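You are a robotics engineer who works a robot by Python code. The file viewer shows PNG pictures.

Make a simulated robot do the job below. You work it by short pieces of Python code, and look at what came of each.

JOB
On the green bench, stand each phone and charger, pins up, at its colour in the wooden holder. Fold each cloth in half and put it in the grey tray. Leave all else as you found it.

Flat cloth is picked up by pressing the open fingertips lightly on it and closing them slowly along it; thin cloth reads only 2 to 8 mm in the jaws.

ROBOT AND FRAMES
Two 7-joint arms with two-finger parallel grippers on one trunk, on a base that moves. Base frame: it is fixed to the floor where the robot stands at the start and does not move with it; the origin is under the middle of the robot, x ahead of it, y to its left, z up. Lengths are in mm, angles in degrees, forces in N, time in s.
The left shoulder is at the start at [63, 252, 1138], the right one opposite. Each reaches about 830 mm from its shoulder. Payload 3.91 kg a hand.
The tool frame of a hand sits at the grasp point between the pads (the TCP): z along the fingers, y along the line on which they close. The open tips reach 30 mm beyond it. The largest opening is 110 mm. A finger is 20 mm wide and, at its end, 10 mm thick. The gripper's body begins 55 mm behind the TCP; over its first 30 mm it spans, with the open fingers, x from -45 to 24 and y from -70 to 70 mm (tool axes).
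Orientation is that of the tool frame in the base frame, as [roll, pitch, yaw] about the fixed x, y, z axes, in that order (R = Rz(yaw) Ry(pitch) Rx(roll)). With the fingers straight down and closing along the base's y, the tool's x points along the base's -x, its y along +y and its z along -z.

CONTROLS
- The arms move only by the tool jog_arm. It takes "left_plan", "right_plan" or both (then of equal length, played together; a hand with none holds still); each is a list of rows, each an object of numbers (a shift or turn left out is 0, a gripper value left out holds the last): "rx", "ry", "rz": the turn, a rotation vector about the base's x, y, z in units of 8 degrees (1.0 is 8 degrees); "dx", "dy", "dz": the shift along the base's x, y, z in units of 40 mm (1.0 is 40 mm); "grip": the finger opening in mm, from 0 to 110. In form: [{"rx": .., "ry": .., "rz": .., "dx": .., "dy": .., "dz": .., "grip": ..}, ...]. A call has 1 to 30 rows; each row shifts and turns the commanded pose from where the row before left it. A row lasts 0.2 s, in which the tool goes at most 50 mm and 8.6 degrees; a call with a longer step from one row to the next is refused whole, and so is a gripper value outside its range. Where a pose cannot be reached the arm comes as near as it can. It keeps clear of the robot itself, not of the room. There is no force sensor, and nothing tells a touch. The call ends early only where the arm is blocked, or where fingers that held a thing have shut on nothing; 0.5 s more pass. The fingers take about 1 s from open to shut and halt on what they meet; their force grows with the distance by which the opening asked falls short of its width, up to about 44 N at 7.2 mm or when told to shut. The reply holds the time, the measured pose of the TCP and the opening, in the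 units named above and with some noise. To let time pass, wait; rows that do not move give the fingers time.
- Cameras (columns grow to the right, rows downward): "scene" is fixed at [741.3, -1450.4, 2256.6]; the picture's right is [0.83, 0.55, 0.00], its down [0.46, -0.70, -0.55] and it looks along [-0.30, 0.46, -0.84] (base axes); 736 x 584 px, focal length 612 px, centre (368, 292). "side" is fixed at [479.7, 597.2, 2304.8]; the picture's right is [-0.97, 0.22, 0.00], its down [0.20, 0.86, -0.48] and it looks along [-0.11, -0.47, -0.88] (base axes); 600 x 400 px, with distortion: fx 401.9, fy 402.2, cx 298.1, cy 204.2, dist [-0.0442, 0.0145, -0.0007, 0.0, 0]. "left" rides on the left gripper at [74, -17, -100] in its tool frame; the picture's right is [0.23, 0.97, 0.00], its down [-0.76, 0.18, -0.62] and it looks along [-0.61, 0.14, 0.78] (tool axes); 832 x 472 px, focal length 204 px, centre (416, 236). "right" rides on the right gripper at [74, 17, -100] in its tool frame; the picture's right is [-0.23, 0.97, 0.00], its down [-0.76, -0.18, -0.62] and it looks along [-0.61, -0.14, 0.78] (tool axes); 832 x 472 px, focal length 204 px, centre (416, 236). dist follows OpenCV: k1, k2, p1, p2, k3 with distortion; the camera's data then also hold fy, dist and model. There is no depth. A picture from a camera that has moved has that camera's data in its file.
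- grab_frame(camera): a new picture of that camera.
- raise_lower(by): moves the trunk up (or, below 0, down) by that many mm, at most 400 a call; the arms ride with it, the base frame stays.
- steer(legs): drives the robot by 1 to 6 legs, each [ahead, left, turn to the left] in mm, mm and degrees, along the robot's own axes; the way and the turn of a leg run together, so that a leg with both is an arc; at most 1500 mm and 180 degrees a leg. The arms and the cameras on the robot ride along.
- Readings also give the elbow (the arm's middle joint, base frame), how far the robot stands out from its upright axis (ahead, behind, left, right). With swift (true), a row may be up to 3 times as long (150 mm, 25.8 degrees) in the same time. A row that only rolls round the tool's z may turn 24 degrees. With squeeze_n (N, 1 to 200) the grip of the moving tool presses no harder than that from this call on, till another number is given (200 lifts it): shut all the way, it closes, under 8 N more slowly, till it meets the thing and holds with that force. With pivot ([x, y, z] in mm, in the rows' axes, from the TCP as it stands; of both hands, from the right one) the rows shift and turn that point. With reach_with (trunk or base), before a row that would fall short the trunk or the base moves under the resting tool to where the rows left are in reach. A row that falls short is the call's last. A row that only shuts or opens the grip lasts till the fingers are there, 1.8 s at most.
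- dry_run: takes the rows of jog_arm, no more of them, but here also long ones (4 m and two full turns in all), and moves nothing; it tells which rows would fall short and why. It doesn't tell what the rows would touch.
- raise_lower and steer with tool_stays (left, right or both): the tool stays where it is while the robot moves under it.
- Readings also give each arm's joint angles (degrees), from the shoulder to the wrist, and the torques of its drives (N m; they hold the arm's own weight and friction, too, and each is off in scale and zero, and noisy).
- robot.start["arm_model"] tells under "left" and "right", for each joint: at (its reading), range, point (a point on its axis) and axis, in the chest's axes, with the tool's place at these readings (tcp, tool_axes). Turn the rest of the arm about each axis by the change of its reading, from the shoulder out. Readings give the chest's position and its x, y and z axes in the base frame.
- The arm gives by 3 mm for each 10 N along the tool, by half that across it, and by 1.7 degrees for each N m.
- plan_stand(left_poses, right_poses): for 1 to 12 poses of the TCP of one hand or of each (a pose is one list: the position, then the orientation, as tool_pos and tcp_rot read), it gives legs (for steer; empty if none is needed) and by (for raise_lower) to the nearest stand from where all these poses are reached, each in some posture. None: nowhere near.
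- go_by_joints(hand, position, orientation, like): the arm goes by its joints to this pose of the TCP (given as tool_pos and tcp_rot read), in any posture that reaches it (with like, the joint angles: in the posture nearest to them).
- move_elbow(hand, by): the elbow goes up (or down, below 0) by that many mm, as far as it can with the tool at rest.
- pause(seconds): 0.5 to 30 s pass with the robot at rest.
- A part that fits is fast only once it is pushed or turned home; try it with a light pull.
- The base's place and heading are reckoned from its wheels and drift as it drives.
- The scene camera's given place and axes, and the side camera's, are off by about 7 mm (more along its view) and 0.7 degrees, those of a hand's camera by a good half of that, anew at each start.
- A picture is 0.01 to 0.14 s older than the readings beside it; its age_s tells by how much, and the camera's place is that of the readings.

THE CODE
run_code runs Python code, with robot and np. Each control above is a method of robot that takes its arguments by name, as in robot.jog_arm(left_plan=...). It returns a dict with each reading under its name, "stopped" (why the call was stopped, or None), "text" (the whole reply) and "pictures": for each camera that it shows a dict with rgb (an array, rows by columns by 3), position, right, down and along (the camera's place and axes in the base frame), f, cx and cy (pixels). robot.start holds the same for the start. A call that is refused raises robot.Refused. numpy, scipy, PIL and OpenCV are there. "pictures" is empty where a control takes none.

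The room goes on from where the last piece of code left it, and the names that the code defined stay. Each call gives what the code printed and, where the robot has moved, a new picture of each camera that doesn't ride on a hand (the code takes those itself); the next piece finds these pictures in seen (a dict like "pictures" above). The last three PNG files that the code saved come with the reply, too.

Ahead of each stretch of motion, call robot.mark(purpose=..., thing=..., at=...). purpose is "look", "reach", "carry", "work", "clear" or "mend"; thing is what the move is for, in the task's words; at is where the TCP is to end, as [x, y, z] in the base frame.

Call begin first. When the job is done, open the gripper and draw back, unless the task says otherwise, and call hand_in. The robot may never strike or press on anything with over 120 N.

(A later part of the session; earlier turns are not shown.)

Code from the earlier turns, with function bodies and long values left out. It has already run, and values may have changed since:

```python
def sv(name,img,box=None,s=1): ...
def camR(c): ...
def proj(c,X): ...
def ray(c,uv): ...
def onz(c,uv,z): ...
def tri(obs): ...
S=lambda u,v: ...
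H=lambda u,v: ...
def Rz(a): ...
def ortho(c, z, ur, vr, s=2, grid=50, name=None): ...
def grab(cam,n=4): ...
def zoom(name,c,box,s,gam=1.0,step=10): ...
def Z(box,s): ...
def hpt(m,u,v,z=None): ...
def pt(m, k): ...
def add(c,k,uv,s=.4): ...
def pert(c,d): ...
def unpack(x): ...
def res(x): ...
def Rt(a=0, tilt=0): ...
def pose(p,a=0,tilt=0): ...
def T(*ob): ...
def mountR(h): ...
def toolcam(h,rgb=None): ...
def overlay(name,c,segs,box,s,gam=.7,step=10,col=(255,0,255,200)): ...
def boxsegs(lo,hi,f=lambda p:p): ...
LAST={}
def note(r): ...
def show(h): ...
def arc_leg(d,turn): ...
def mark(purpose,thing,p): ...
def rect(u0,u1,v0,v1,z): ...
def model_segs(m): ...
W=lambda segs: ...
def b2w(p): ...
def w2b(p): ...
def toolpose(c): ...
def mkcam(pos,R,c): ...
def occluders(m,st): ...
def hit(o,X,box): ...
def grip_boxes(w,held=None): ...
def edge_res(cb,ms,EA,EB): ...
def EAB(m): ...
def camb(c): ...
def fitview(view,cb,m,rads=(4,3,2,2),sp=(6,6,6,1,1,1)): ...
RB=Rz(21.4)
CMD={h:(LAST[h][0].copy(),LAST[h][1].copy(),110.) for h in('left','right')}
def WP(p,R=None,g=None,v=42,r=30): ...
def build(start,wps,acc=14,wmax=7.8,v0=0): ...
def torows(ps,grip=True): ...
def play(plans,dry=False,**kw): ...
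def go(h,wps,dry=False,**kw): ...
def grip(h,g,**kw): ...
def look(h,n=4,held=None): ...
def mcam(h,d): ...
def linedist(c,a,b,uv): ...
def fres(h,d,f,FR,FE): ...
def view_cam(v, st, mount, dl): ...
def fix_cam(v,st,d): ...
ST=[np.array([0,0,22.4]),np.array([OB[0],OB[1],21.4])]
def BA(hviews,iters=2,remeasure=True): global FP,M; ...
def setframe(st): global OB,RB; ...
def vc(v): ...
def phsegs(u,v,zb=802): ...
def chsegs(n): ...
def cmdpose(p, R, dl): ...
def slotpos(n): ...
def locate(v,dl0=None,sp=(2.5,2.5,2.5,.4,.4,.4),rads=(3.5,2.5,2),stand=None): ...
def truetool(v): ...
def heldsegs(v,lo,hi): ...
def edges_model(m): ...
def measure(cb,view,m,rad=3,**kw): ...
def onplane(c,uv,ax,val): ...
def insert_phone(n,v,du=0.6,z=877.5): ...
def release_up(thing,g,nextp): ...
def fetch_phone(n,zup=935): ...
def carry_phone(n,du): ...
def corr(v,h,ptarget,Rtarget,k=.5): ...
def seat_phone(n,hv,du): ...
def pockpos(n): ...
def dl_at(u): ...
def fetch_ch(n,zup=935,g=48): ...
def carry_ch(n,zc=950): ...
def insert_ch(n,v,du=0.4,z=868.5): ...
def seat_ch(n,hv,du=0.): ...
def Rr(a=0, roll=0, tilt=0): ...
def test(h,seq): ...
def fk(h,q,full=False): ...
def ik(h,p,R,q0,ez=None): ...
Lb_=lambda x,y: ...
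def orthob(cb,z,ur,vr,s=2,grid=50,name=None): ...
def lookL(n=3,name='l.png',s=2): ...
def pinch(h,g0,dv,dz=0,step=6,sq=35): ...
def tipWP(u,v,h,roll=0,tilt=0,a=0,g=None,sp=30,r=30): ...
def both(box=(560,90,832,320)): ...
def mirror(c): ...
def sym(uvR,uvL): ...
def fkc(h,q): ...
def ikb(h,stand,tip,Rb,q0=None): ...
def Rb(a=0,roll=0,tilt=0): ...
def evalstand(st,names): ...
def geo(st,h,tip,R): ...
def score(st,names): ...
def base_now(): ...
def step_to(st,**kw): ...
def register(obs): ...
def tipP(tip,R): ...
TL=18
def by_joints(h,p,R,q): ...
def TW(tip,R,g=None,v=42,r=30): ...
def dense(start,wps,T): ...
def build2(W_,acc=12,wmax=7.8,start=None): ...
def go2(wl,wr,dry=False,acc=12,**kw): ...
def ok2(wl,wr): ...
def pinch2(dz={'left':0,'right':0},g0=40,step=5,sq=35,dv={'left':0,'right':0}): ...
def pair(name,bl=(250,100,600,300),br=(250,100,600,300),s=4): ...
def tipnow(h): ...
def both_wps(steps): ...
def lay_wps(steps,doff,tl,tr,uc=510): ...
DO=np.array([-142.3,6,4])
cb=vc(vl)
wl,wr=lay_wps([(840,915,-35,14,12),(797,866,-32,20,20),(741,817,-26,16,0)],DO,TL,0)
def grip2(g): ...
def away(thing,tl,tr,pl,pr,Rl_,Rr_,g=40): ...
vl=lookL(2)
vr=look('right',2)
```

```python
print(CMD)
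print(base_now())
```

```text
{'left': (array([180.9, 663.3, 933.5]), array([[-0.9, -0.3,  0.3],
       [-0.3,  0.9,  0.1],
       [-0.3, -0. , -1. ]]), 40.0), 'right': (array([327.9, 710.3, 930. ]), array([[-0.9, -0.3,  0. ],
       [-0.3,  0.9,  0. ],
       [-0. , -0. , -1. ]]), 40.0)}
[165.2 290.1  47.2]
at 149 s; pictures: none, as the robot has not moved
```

```python
vl=lookL(4,'l.png'); vl['stand']=len(ST)-1; vl['dl']=np.zeros(6)
vr=look('right',4); vr['stand']=len(ST)-1; vr['dl']=np.zeros(6); sv('r.png',vr['rgb'],None,2)
sd=grab('side',6); zoom('side.png',sd,(150,100,500,330),4,0.8,50)
```

```text
at 149 s; pictures: l.png, r.png, side.png
```

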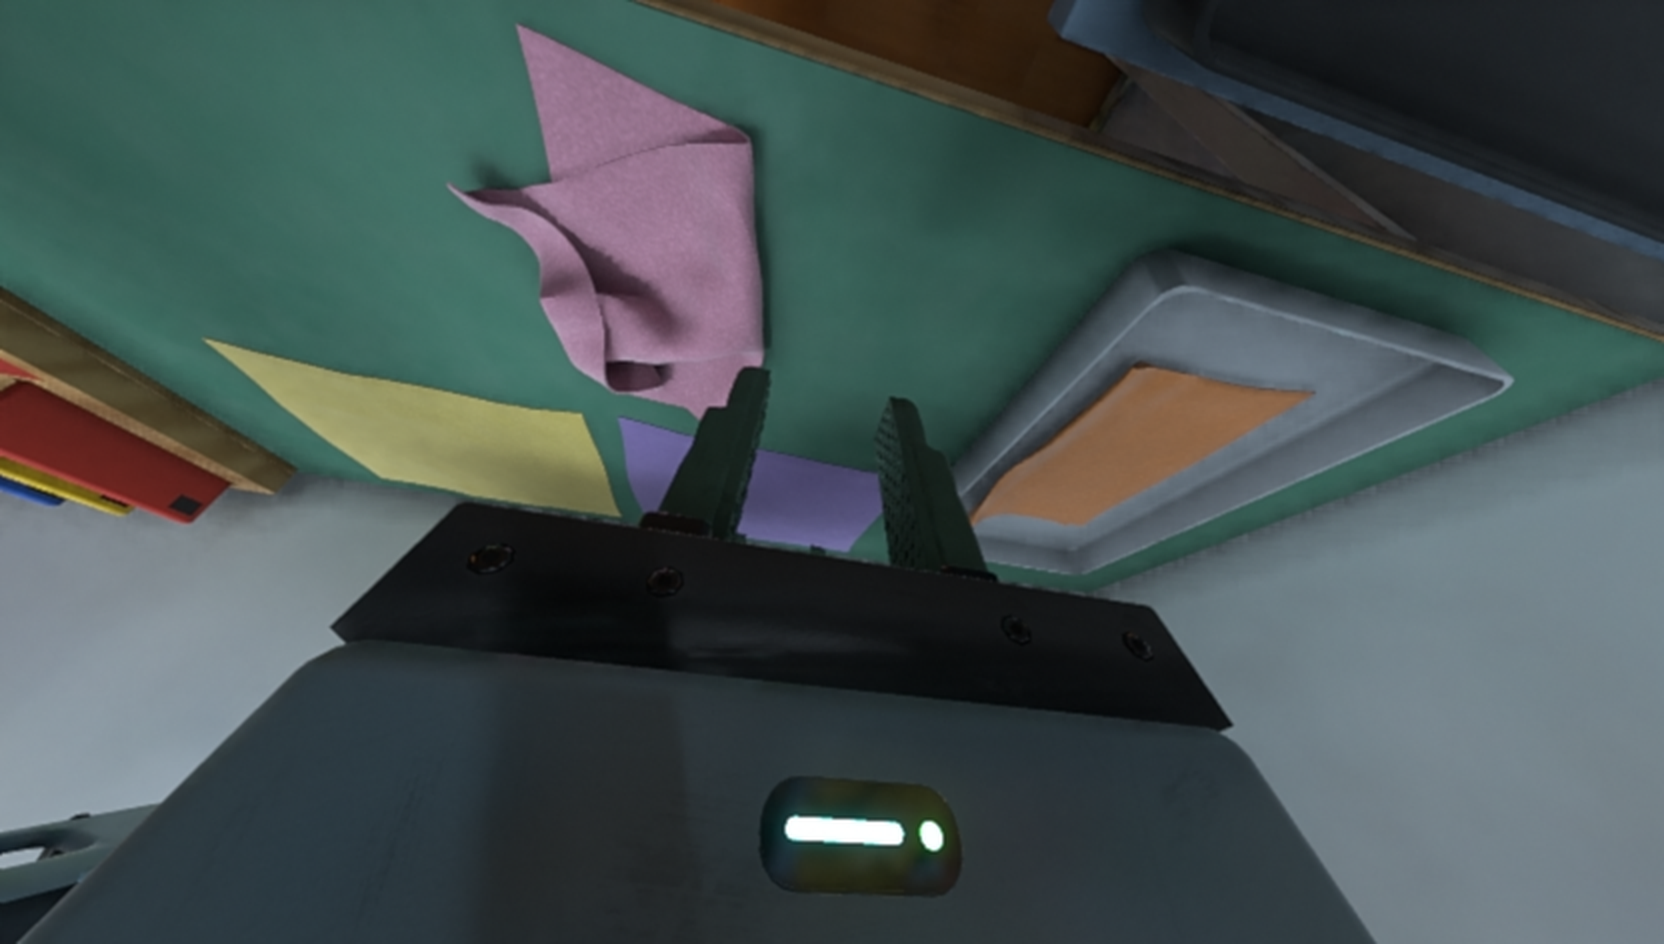

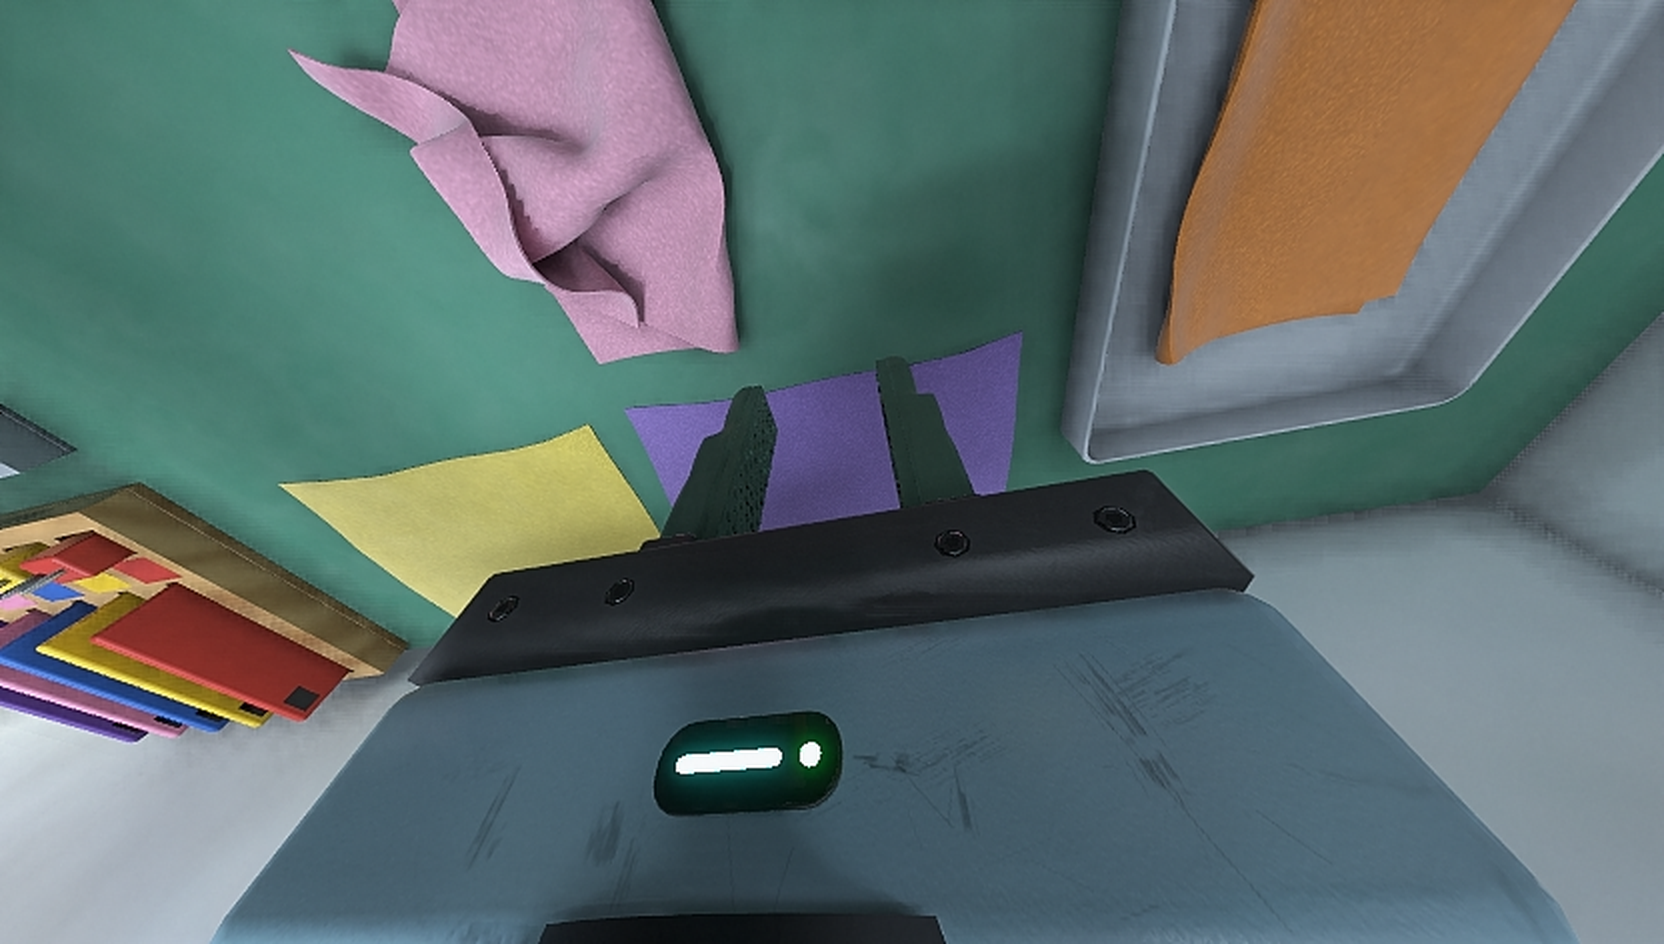

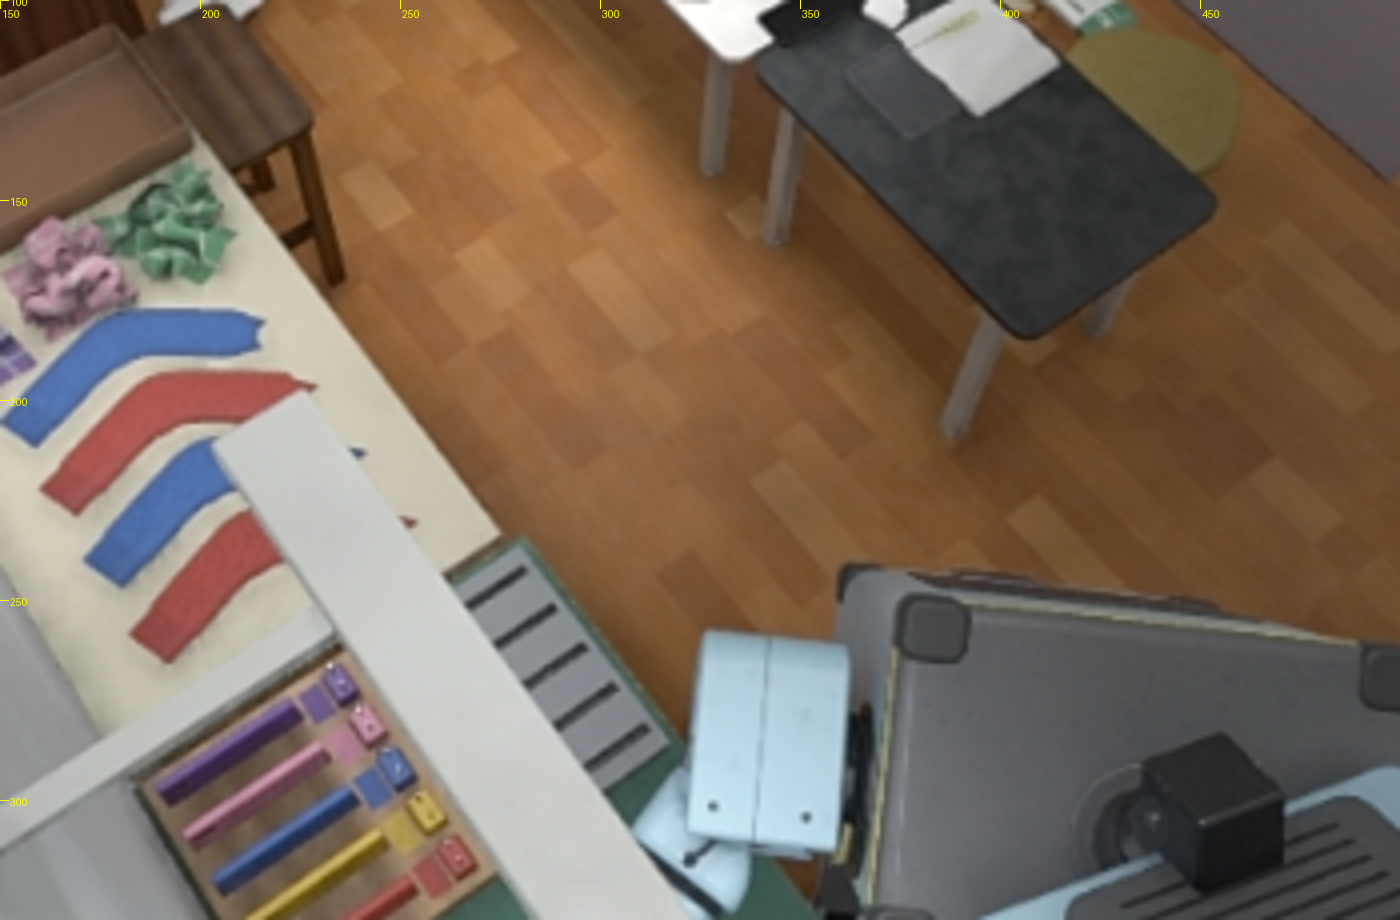

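```python
a=orthob(vc(vl),801,(320,620),(330,630),3,50,name='ol.png')
b=orthob(vc(vr),801,(320,620),(330,630),3,50,name='or.png')
cl,cr=vc(vl),vc(vr)
print('bottom near corner',onz(cl,H(517,24),801))
print('bottom far corner',onz(cr,H(600,363),801))
print('top near corner',tri([(cl,H(447,183)),(cr,H(289,49))]))
print('hem1',tri([(cl,H(541,298)),(cr,H(412,152))]))
print('far top corner',tri([(cl,H(662,385)),(cr,H(638,326))]))
print('far fold',tri([(cl,H(763,363)),(cr,H(722,188))]))
print('far fold end',onz(cr,H(737,350),803))
print('where top meets bottom far', onz(cr,H(548,287),801),onz(cr,H(690,349),801))
print('near: ',onz(cl,H(551,181),801),onz(cl,H(748,135),803))
```

```text
bottom near corner [353.2 429.8 801. ]
bottom far corner [543.9 417.  801. ]
top near corner (array([406.5, 389.5, 819.7]), [array([-1.8,  0.2]), array([ 2.2, -0.3])])
hem1 (array([443.1, 419.8, 834.8]), [array([-1.6,  0.3]), array([ 2.1, -0.5])])
far top corner (array([528.2, 454.4, 801.3]), [array([-2.7,  0.6]), array([ 3.1, -1.5])])
far fold (array([479.2, 524.8, 808.3]), [array([-2.3,  0.1]), array([ 2.8, -1.4])])
far fold end [554.  499.7 803. ]
where top meets bottom far [499.9 414.2 801. ] [547.9 472.6 801. ]
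near:  [404.2 424.4 801. ] [364.6 511.4 803. ]
at 149 s; pictures: ol.png, or.png
```

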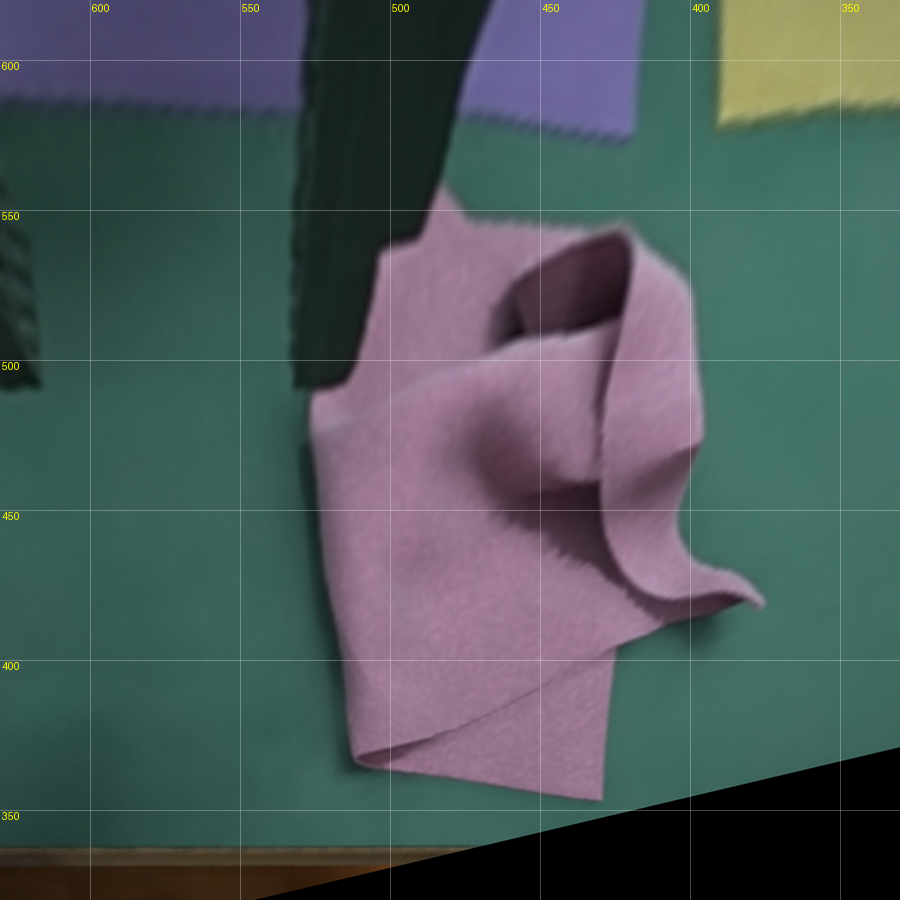

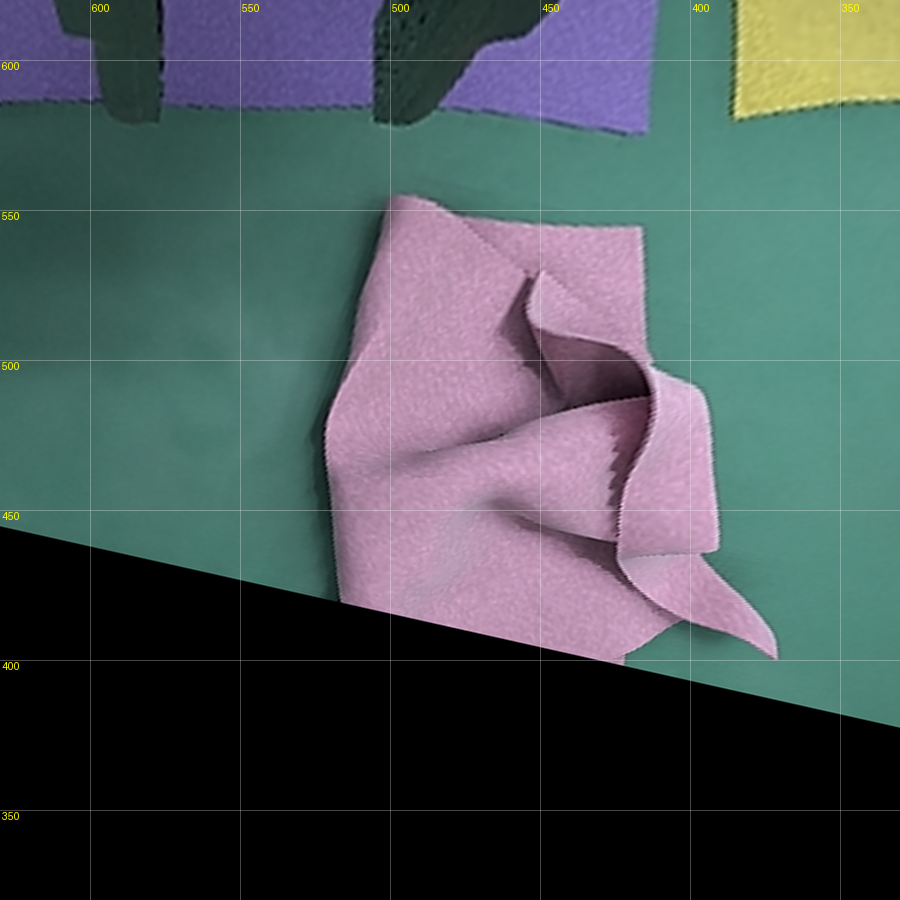

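```python
sc=grab('scene',6); sv('scene.png',sc['rgb'],None,2); sv('side.png',sd['rgb'],None,2)
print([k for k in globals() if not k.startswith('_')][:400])
print(LAST['r']['text'])
```

```text
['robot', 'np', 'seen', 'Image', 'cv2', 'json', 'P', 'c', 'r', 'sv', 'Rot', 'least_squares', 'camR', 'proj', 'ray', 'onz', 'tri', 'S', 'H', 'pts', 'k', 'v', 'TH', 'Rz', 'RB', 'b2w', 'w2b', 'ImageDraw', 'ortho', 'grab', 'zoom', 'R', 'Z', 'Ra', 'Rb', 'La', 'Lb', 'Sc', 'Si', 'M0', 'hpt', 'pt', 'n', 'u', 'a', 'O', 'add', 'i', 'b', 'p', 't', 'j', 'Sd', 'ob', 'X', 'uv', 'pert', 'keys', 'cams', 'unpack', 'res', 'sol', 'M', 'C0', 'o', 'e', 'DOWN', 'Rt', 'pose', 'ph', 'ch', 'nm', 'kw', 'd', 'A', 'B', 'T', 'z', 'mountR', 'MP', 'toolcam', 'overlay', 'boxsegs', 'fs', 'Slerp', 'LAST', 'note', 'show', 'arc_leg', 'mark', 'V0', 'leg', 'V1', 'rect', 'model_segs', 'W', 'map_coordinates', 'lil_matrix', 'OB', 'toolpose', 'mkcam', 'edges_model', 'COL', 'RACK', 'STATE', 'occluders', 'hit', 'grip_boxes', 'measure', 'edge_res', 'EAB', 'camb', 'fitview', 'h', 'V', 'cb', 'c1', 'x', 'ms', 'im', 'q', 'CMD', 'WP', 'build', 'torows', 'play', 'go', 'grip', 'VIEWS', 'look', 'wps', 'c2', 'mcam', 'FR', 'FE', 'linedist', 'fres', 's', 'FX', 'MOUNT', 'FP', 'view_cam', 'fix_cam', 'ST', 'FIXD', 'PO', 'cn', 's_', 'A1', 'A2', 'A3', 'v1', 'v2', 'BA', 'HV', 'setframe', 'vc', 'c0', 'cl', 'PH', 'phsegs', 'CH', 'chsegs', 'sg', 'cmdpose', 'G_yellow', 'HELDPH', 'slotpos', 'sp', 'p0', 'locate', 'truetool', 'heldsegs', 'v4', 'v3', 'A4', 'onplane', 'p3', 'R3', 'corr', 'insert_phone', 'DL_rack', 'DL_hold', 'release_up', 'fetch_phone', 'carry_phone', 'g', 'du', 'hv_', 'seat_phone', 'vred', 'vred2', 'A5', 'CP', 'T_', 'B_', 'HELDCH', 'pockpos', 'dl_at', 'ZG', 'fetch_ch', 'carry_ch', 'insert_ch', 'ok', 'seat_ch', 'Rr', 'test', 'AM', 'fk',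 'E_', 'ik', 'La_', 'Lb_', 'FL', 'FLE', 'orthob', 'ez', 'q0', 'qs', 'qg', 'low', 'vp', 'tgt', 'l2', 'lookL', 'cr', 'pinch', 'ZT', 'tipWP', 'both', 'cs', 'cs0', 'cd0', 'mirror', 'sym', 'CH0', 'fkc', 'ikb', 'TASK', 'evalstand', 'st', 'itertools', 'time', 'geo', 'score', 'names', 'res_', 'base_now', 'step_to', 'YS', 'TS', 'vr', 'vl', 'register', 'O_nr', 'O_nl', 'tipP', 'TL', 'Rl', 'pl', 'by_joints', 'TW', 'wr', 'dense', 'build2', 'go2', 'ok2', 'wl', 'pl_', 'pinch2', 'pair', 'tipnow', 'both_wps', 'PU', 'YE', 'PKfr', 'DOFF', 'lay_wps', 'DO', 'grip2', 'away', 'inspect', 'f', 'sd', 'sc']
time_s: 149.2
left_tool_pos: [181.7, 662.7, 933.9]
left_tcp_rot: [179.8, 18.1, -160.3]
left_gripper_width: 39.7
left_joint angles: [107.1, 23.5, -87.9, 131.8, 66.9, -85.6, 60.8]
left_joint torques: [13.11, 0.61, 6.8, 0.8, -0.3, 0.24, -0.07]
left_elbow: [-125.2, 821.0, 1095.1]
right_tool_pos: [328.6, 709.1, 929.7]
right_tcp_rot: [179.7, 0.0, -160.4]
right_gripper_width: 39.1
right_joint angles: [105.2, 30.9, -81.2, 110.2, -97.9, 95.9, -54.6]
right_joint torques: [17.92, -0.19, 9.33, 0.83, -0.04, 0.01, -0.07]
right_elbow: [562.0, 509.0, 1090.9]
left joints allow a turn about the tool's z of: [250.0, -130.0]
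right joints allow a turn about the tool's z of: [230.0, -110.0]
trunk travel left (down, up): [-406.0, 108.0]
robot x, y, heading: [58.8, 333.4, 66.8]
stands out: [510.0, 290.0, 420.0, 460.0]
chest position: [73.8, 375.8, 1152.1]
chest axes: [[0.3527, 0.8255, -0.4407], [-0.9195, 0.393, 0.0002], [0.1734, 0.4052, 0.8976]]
at 149 s; pictures: scene.png, side.png
```

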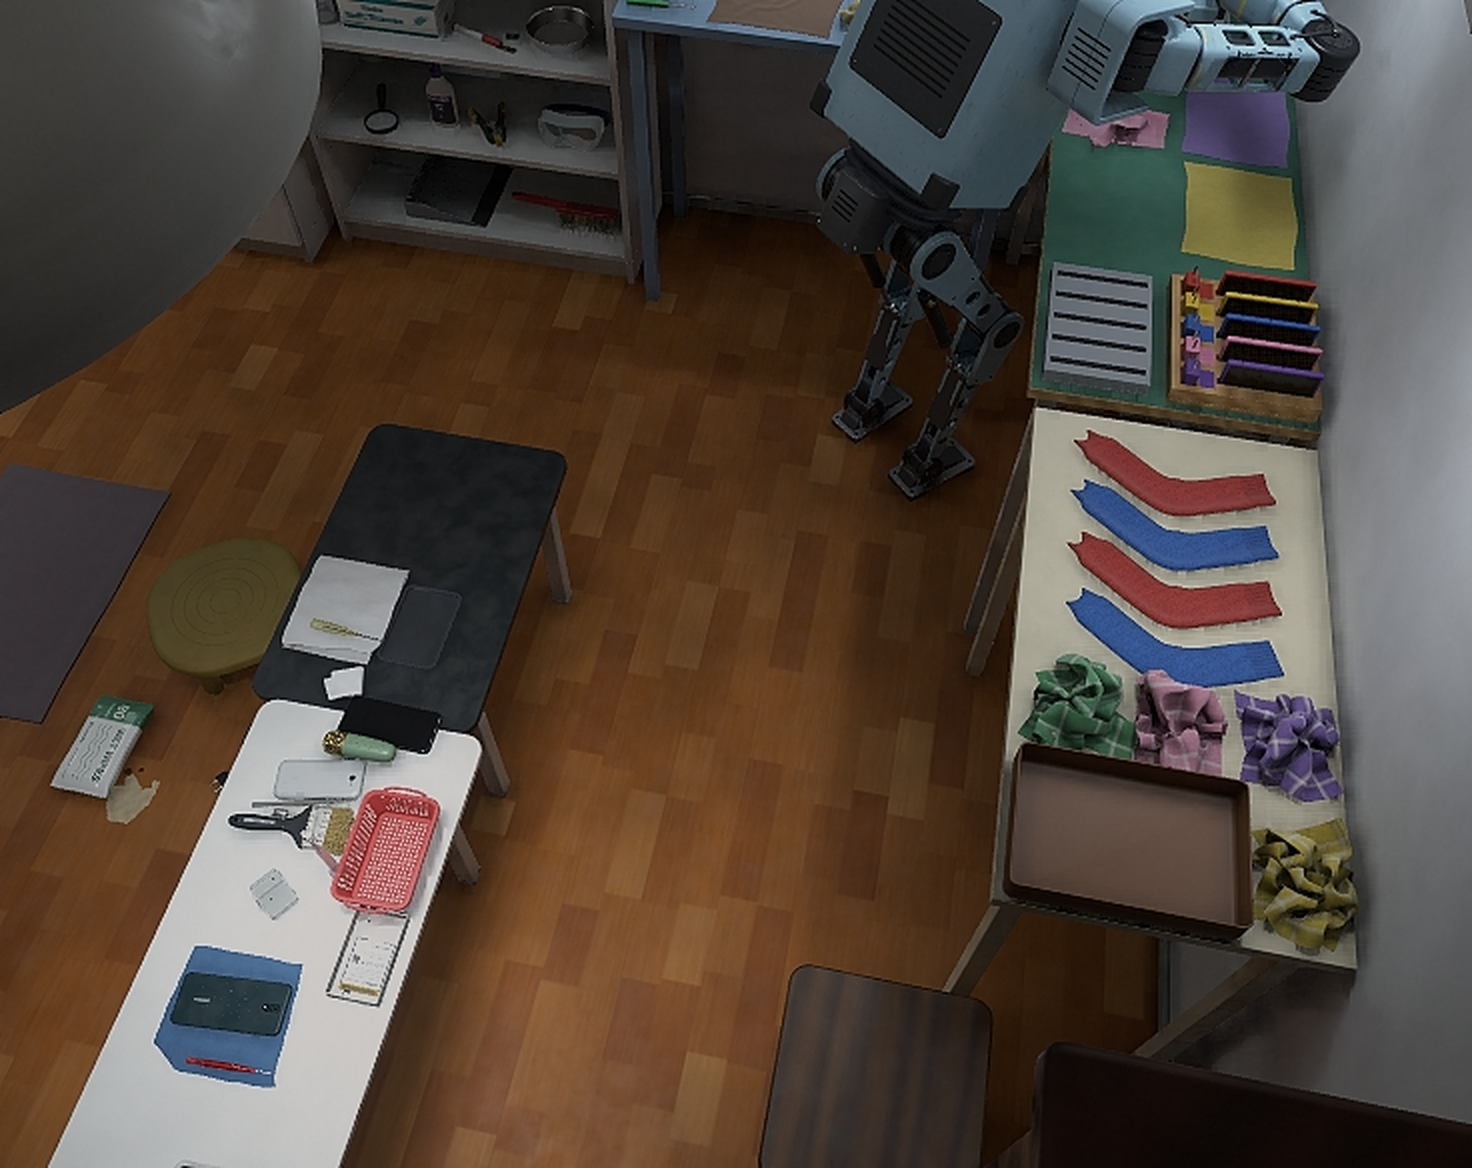

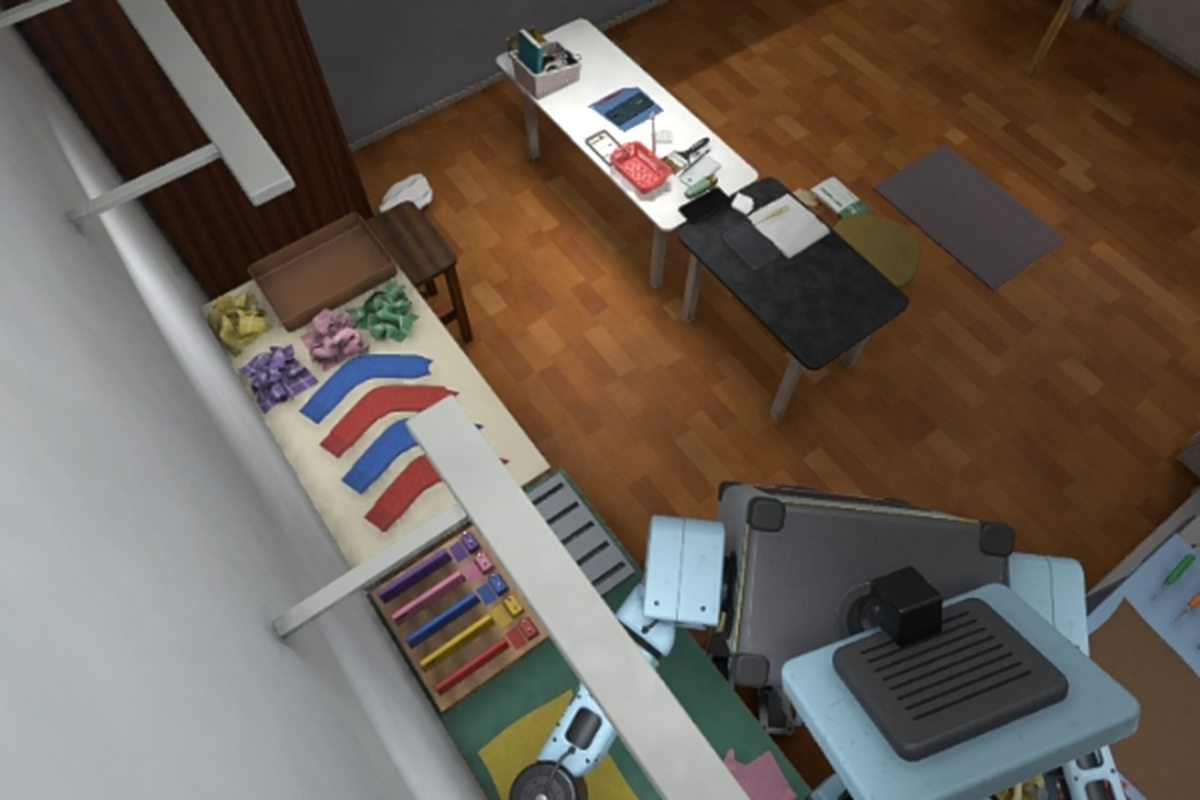

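```python
for uw in (790,820,850):
    d=ray(sd,H(280,628)); p=np.array(sd['position']); pb=w2b(p); db=RB.T@d; print(uw,pb+db*(uw-pb[0])/db[0])
RL0=Rr(22,0,15); RR0=Rr(-39,0,0)
pL=np.array([375,452,805.]); pR=np.array([529,433,800.])
def seq(hi_v,hi_z):
    wl=[TW(pL+[0,0,40],RL0,34,r=20),TW(pL,RL0,r=0),TW(pL+[0,20,150],RL0),TW(pL+[0,hi_v,hi_z],RL0,r=0),TW(pL,RL0,r=0)]
    wr=[TW(pR+[0,0,40],RR0,34,r=20),TW(pR,RR0,r=0),TW(pR+[0,20,150],RR0),TW(pR+[0,hi_v,hi_z],RR0,r=0),TW(pR,RR0,r=0)]
    return wl,wr
def dry_long(wl,wr):
    # coarse rows for a dry run of long paths
    pl_=build2({'left':wl,'right':wr},40); n=len(pl_['left']); idx=np.unique(np.round(np.linspace(0,n-1,min(n,31))).astype(int))
    return robot.dry_run(**{h+'_plan':torows([p[i] for i in idx]) for h,p in pl_.items()})['text']
print(dry_long(*seq(220,265)))
```

```text
790 [ 790.   118.3 1623.1]
820 [ 820.    58.3 1476.8]
850 [ 850.    -1.6 1330.6]
every row is in reach
at 149 s; pictures: scene, side
```

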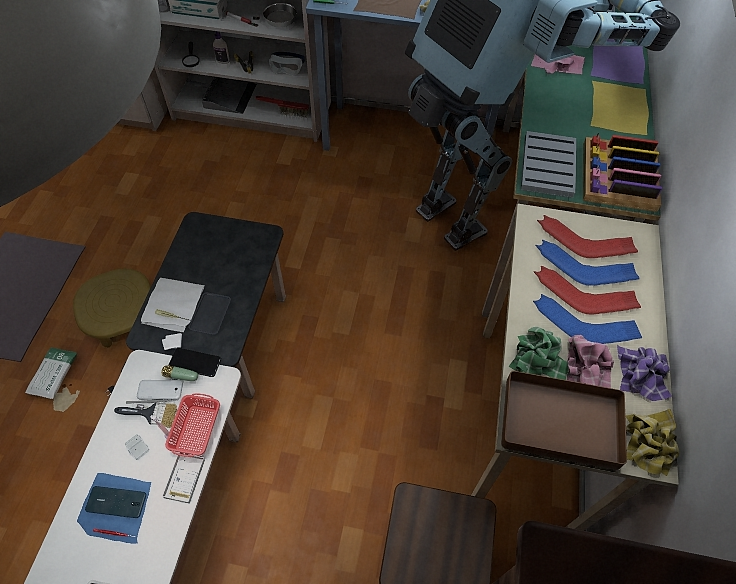

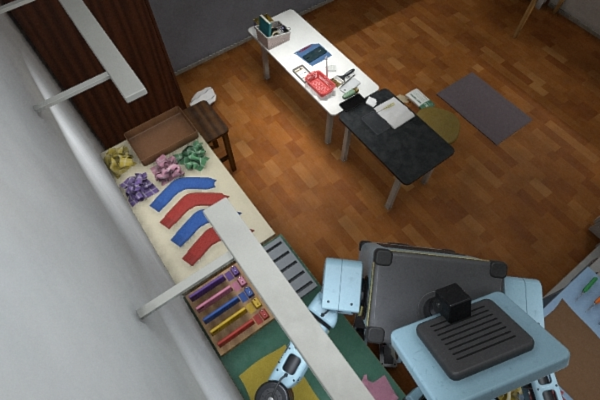

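```python
print(w2b(onz(sc,H(1168,1000),0)))
RL0=Rr(16,0,18); RR0=Rr(-39,0,0)
pL=np.array([376,453,804.]); pR=np.array([531.5,432,799.3])
wl=[TW(pL+[0,15,62],RL0,34,r=30),TW(pL+[0,0,20],RL0,34,v=22,r=0)]
wr=[TW(pR+[2,12,66],RR0,32,r=30),TW(pR+[0,0,20],RR0,32,v=22,r=0)]
assert ok2(wl,wr)
mark('mend','pink cloth',w2b(wr[-1]['p'])); go2(wl,wr)
a,b=pair('p.png',(200,60,600,300),(200,60,600,300),3.5)
orthob(vc(a),801,(320,470),(380,530),5,20,name='ol.png'); orthob(vc(b),801,(450,600),(360,510),5,20,name='or.png');
```

```text
[ 825.4 -870.2    0. ]
every row is in reach
rows 10 t 151.7 err [-0.6 -0.4 -0. ] left bench [366.5 450.1 852.5] rot [-0.2, -18.2, 15.92] w 33.6 q [95.7, 4.1, -101.2, 131.5, 48.3, -96.2, 95.5] elb [ 235.1  734.  1020.9] stopped None
rows 10 t 151.7 err [-0.3 -0.5 -0.2] right bench [531.2 431.5 849.1] rot [-0.0, -0.3, -38.78] w 31.9 q [92.7, 47.5, -86.0, 131.8, -110.8, 90.8, -10.3] elb [ 710.6  181.5 1047. ] stopped None
at 152 s; pictures: scene, side, p.png, ol.png, or.png
```

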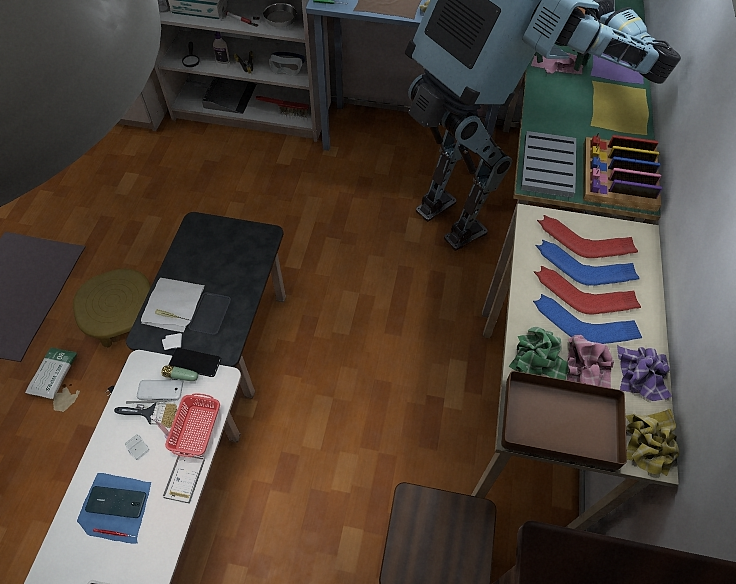

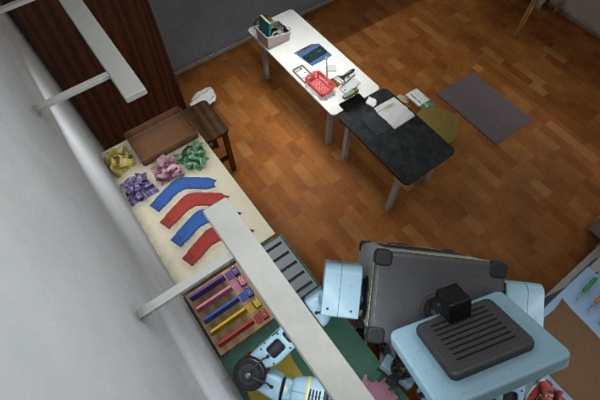

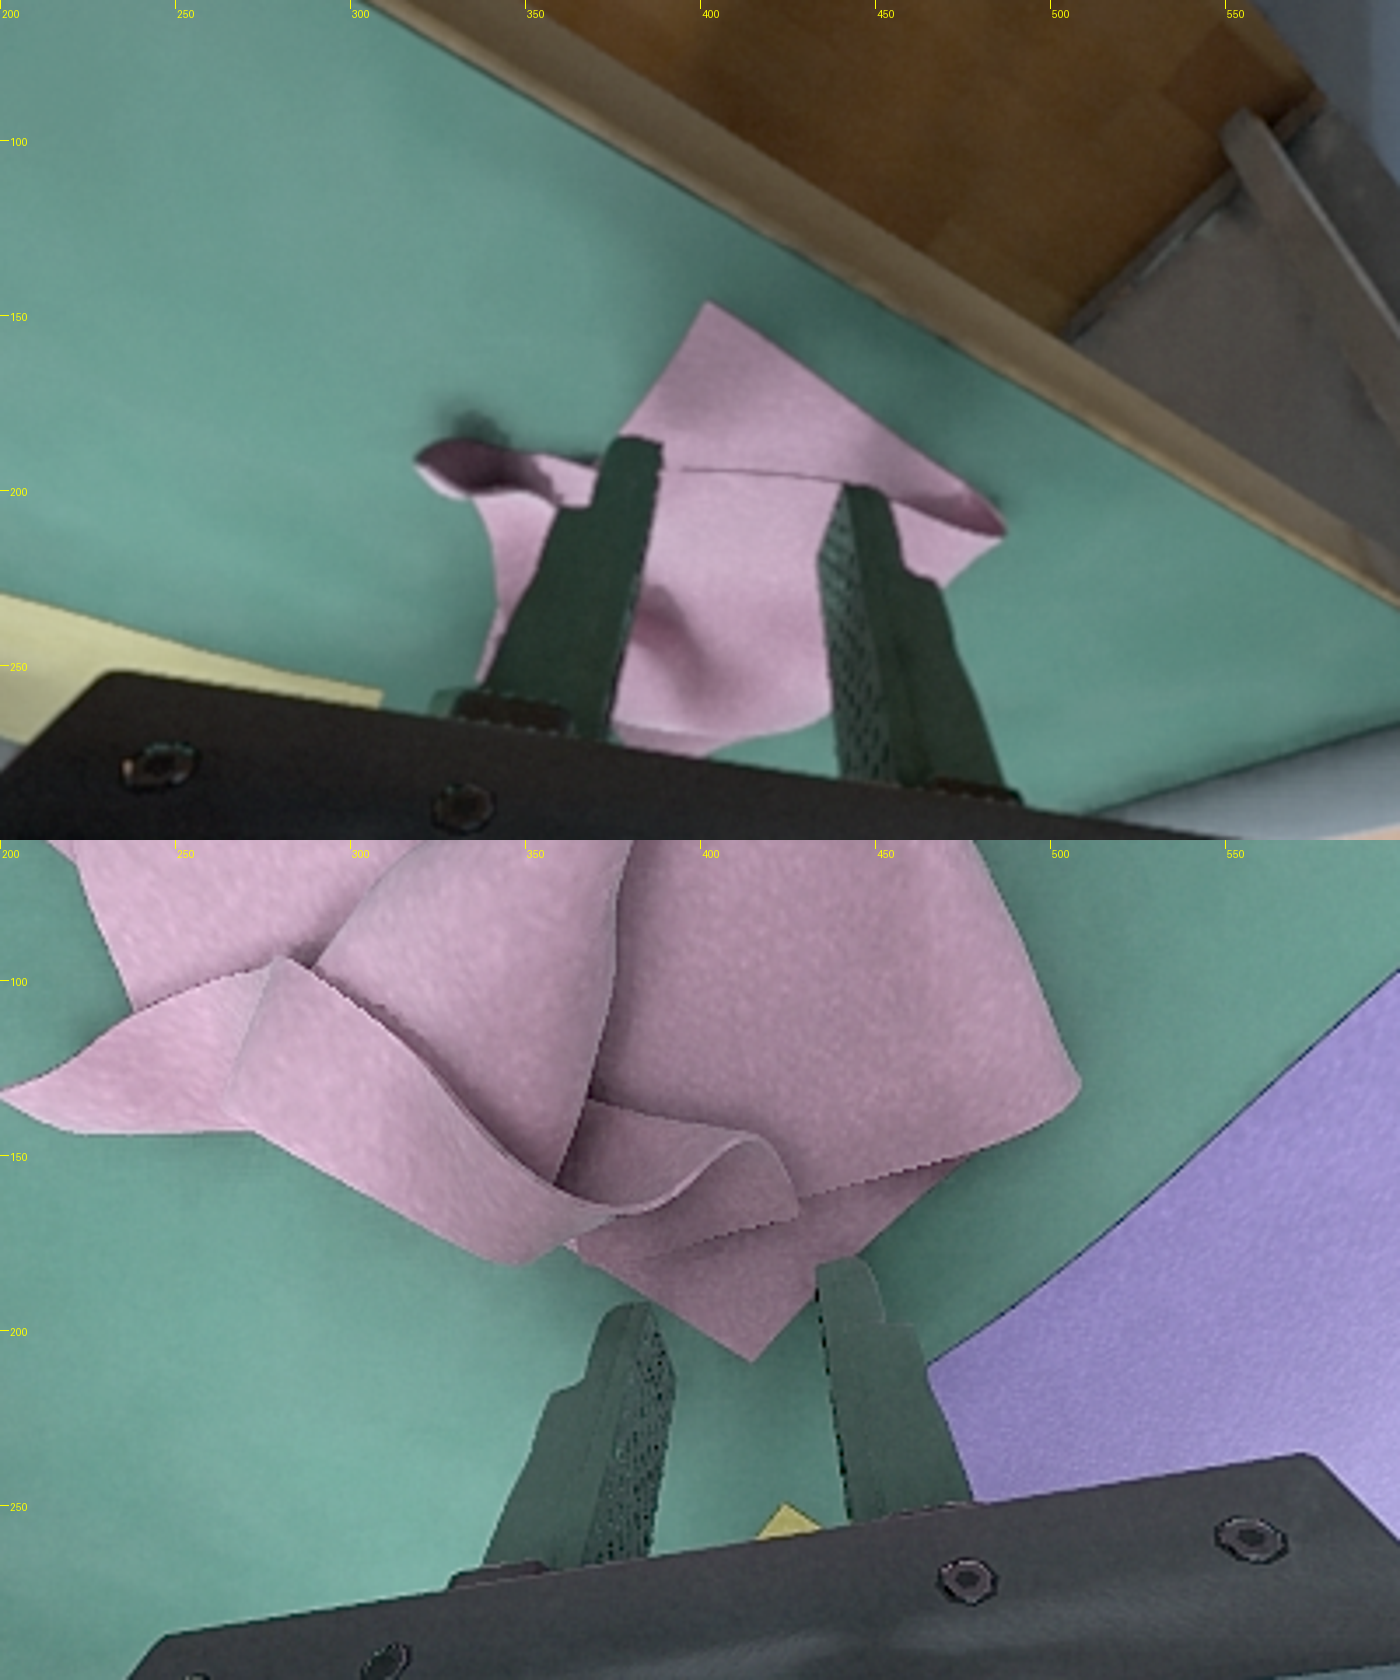

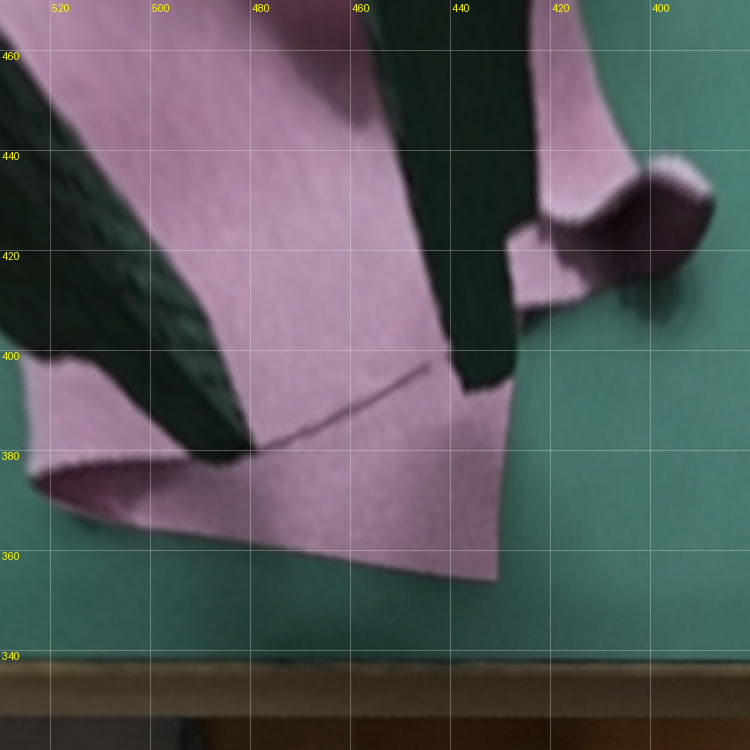

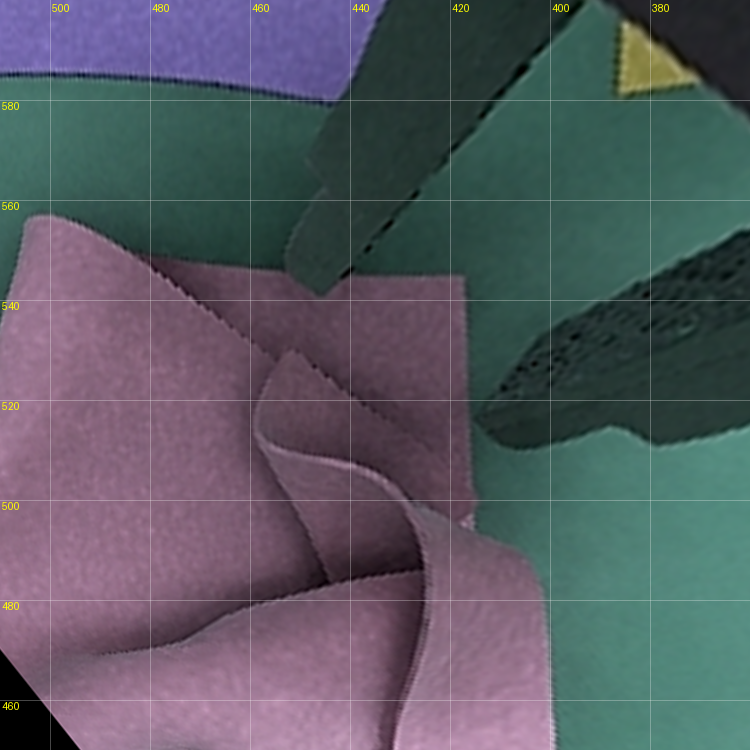

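```python
pL=np.array([375,455,804.]); pR=np.array([530.3,433.3,799.3])
wl=[TW(pL+[0,0,11],RL0,34,v=14,r=3),TW(pL,RL0,34,v=6,r=0)]
wr=[TW(pR+[0,0,11],RR0,29,v=14,r=3),TW(pR,RR0,29,v=6,r=0)]
mark('mend','pink cloth',w2b(wr[-1]['p'])); go2(wl,wr)
a,b=pair('p.png',(300,100,520,260),(300,100,520,260),5)
```

```text
rows 4 t 153.1 err [ 0.1 -0.3  1.7] left bench [366.2 452.1 834.2] rot [-0.0, -18.0, 15.92] w 33.6 q [95.0, 4.6, -104.0, 130.1, 46.0, -94.0, 95.3] elb [ 232.4  734.9 1016.1] stopped None
rows 4 t 153.1 err [-0.3 -0.3  2.7] right bench [530. 433. 832.] rot [-0.0, -0.3, -38.78] w 29.0 q [90.8, 46.9, -87.2, 130.3, -113.4, 89.4, -10.8] elb [ 707.2  181.8 1038.1] stopped None
at 153 s; pictures: scene, side, p.png
```

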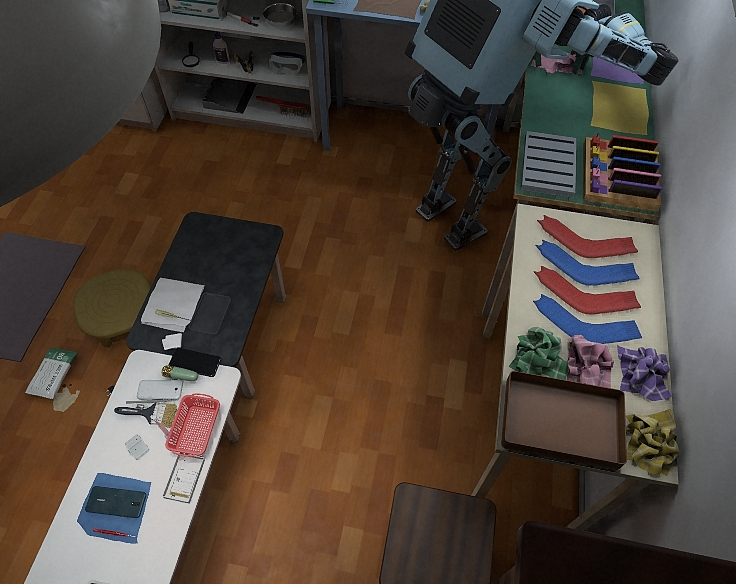

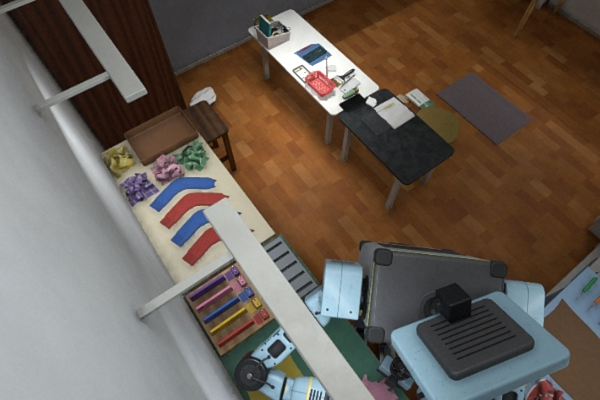

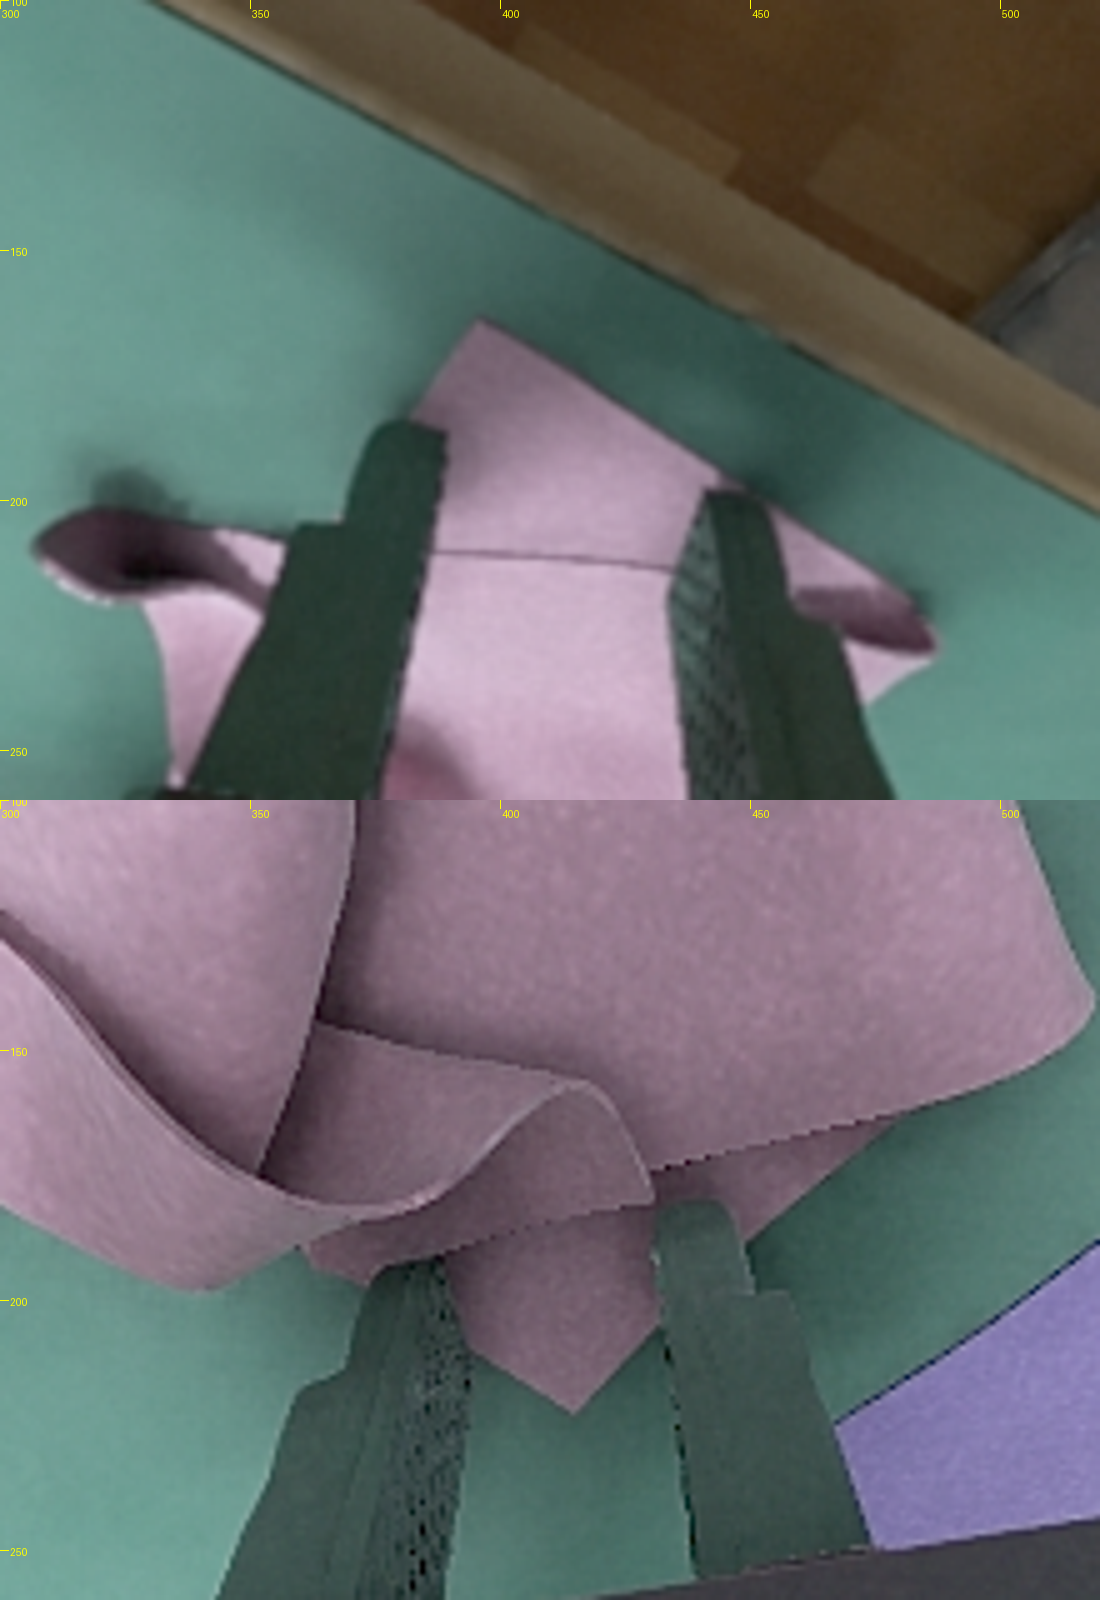

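```python
def pinch3(dz,dv,n=7,sq=35):
    pl_={}
    for h in dz:
        p,R,g0=CMD[h]; ps=[(p,R,g0)]
        for i in range(1,n+1): ps.append((p+np.array([0,0,dz[h]])+(R[:,1]*dv[h]*i/n),R,g0*(1-i/n)))
        pl_[h]=ps+[ps[-1]]*2
    return play(pl_,squeeze_n=sq)
pinch3({'left':-.9,'right':0},{'left':-8,'right':-10})
a,b=pair('p.png',(280,80,540,260),(280,80,540,260),4.5)
```

```text
rows 9 t 154.9 err [-0.1  1.8  2.5] left bench [368.2 446.5 834.1] rot [0.1, -18.3, 16.22] w 1.4 q [94.6, 3.2, -103.9, 129.5, 45.8, -94.8, 96.0] elb [ 236.4  729.4 1013.9] stopped None
rows 9 t 154.9 err [1.1 2.8 2.7] right bench [525.1 428.3 832. ] rot [0.4, -0.1, -39.08] w 2.0 q [90.3, 47.5, -87.2, 132.0, -114.3, 89.4, -9.5] elb [ 707.2  178.5 1036.9] stopped None
at 155 s; pictures: scene, side, p.png
```

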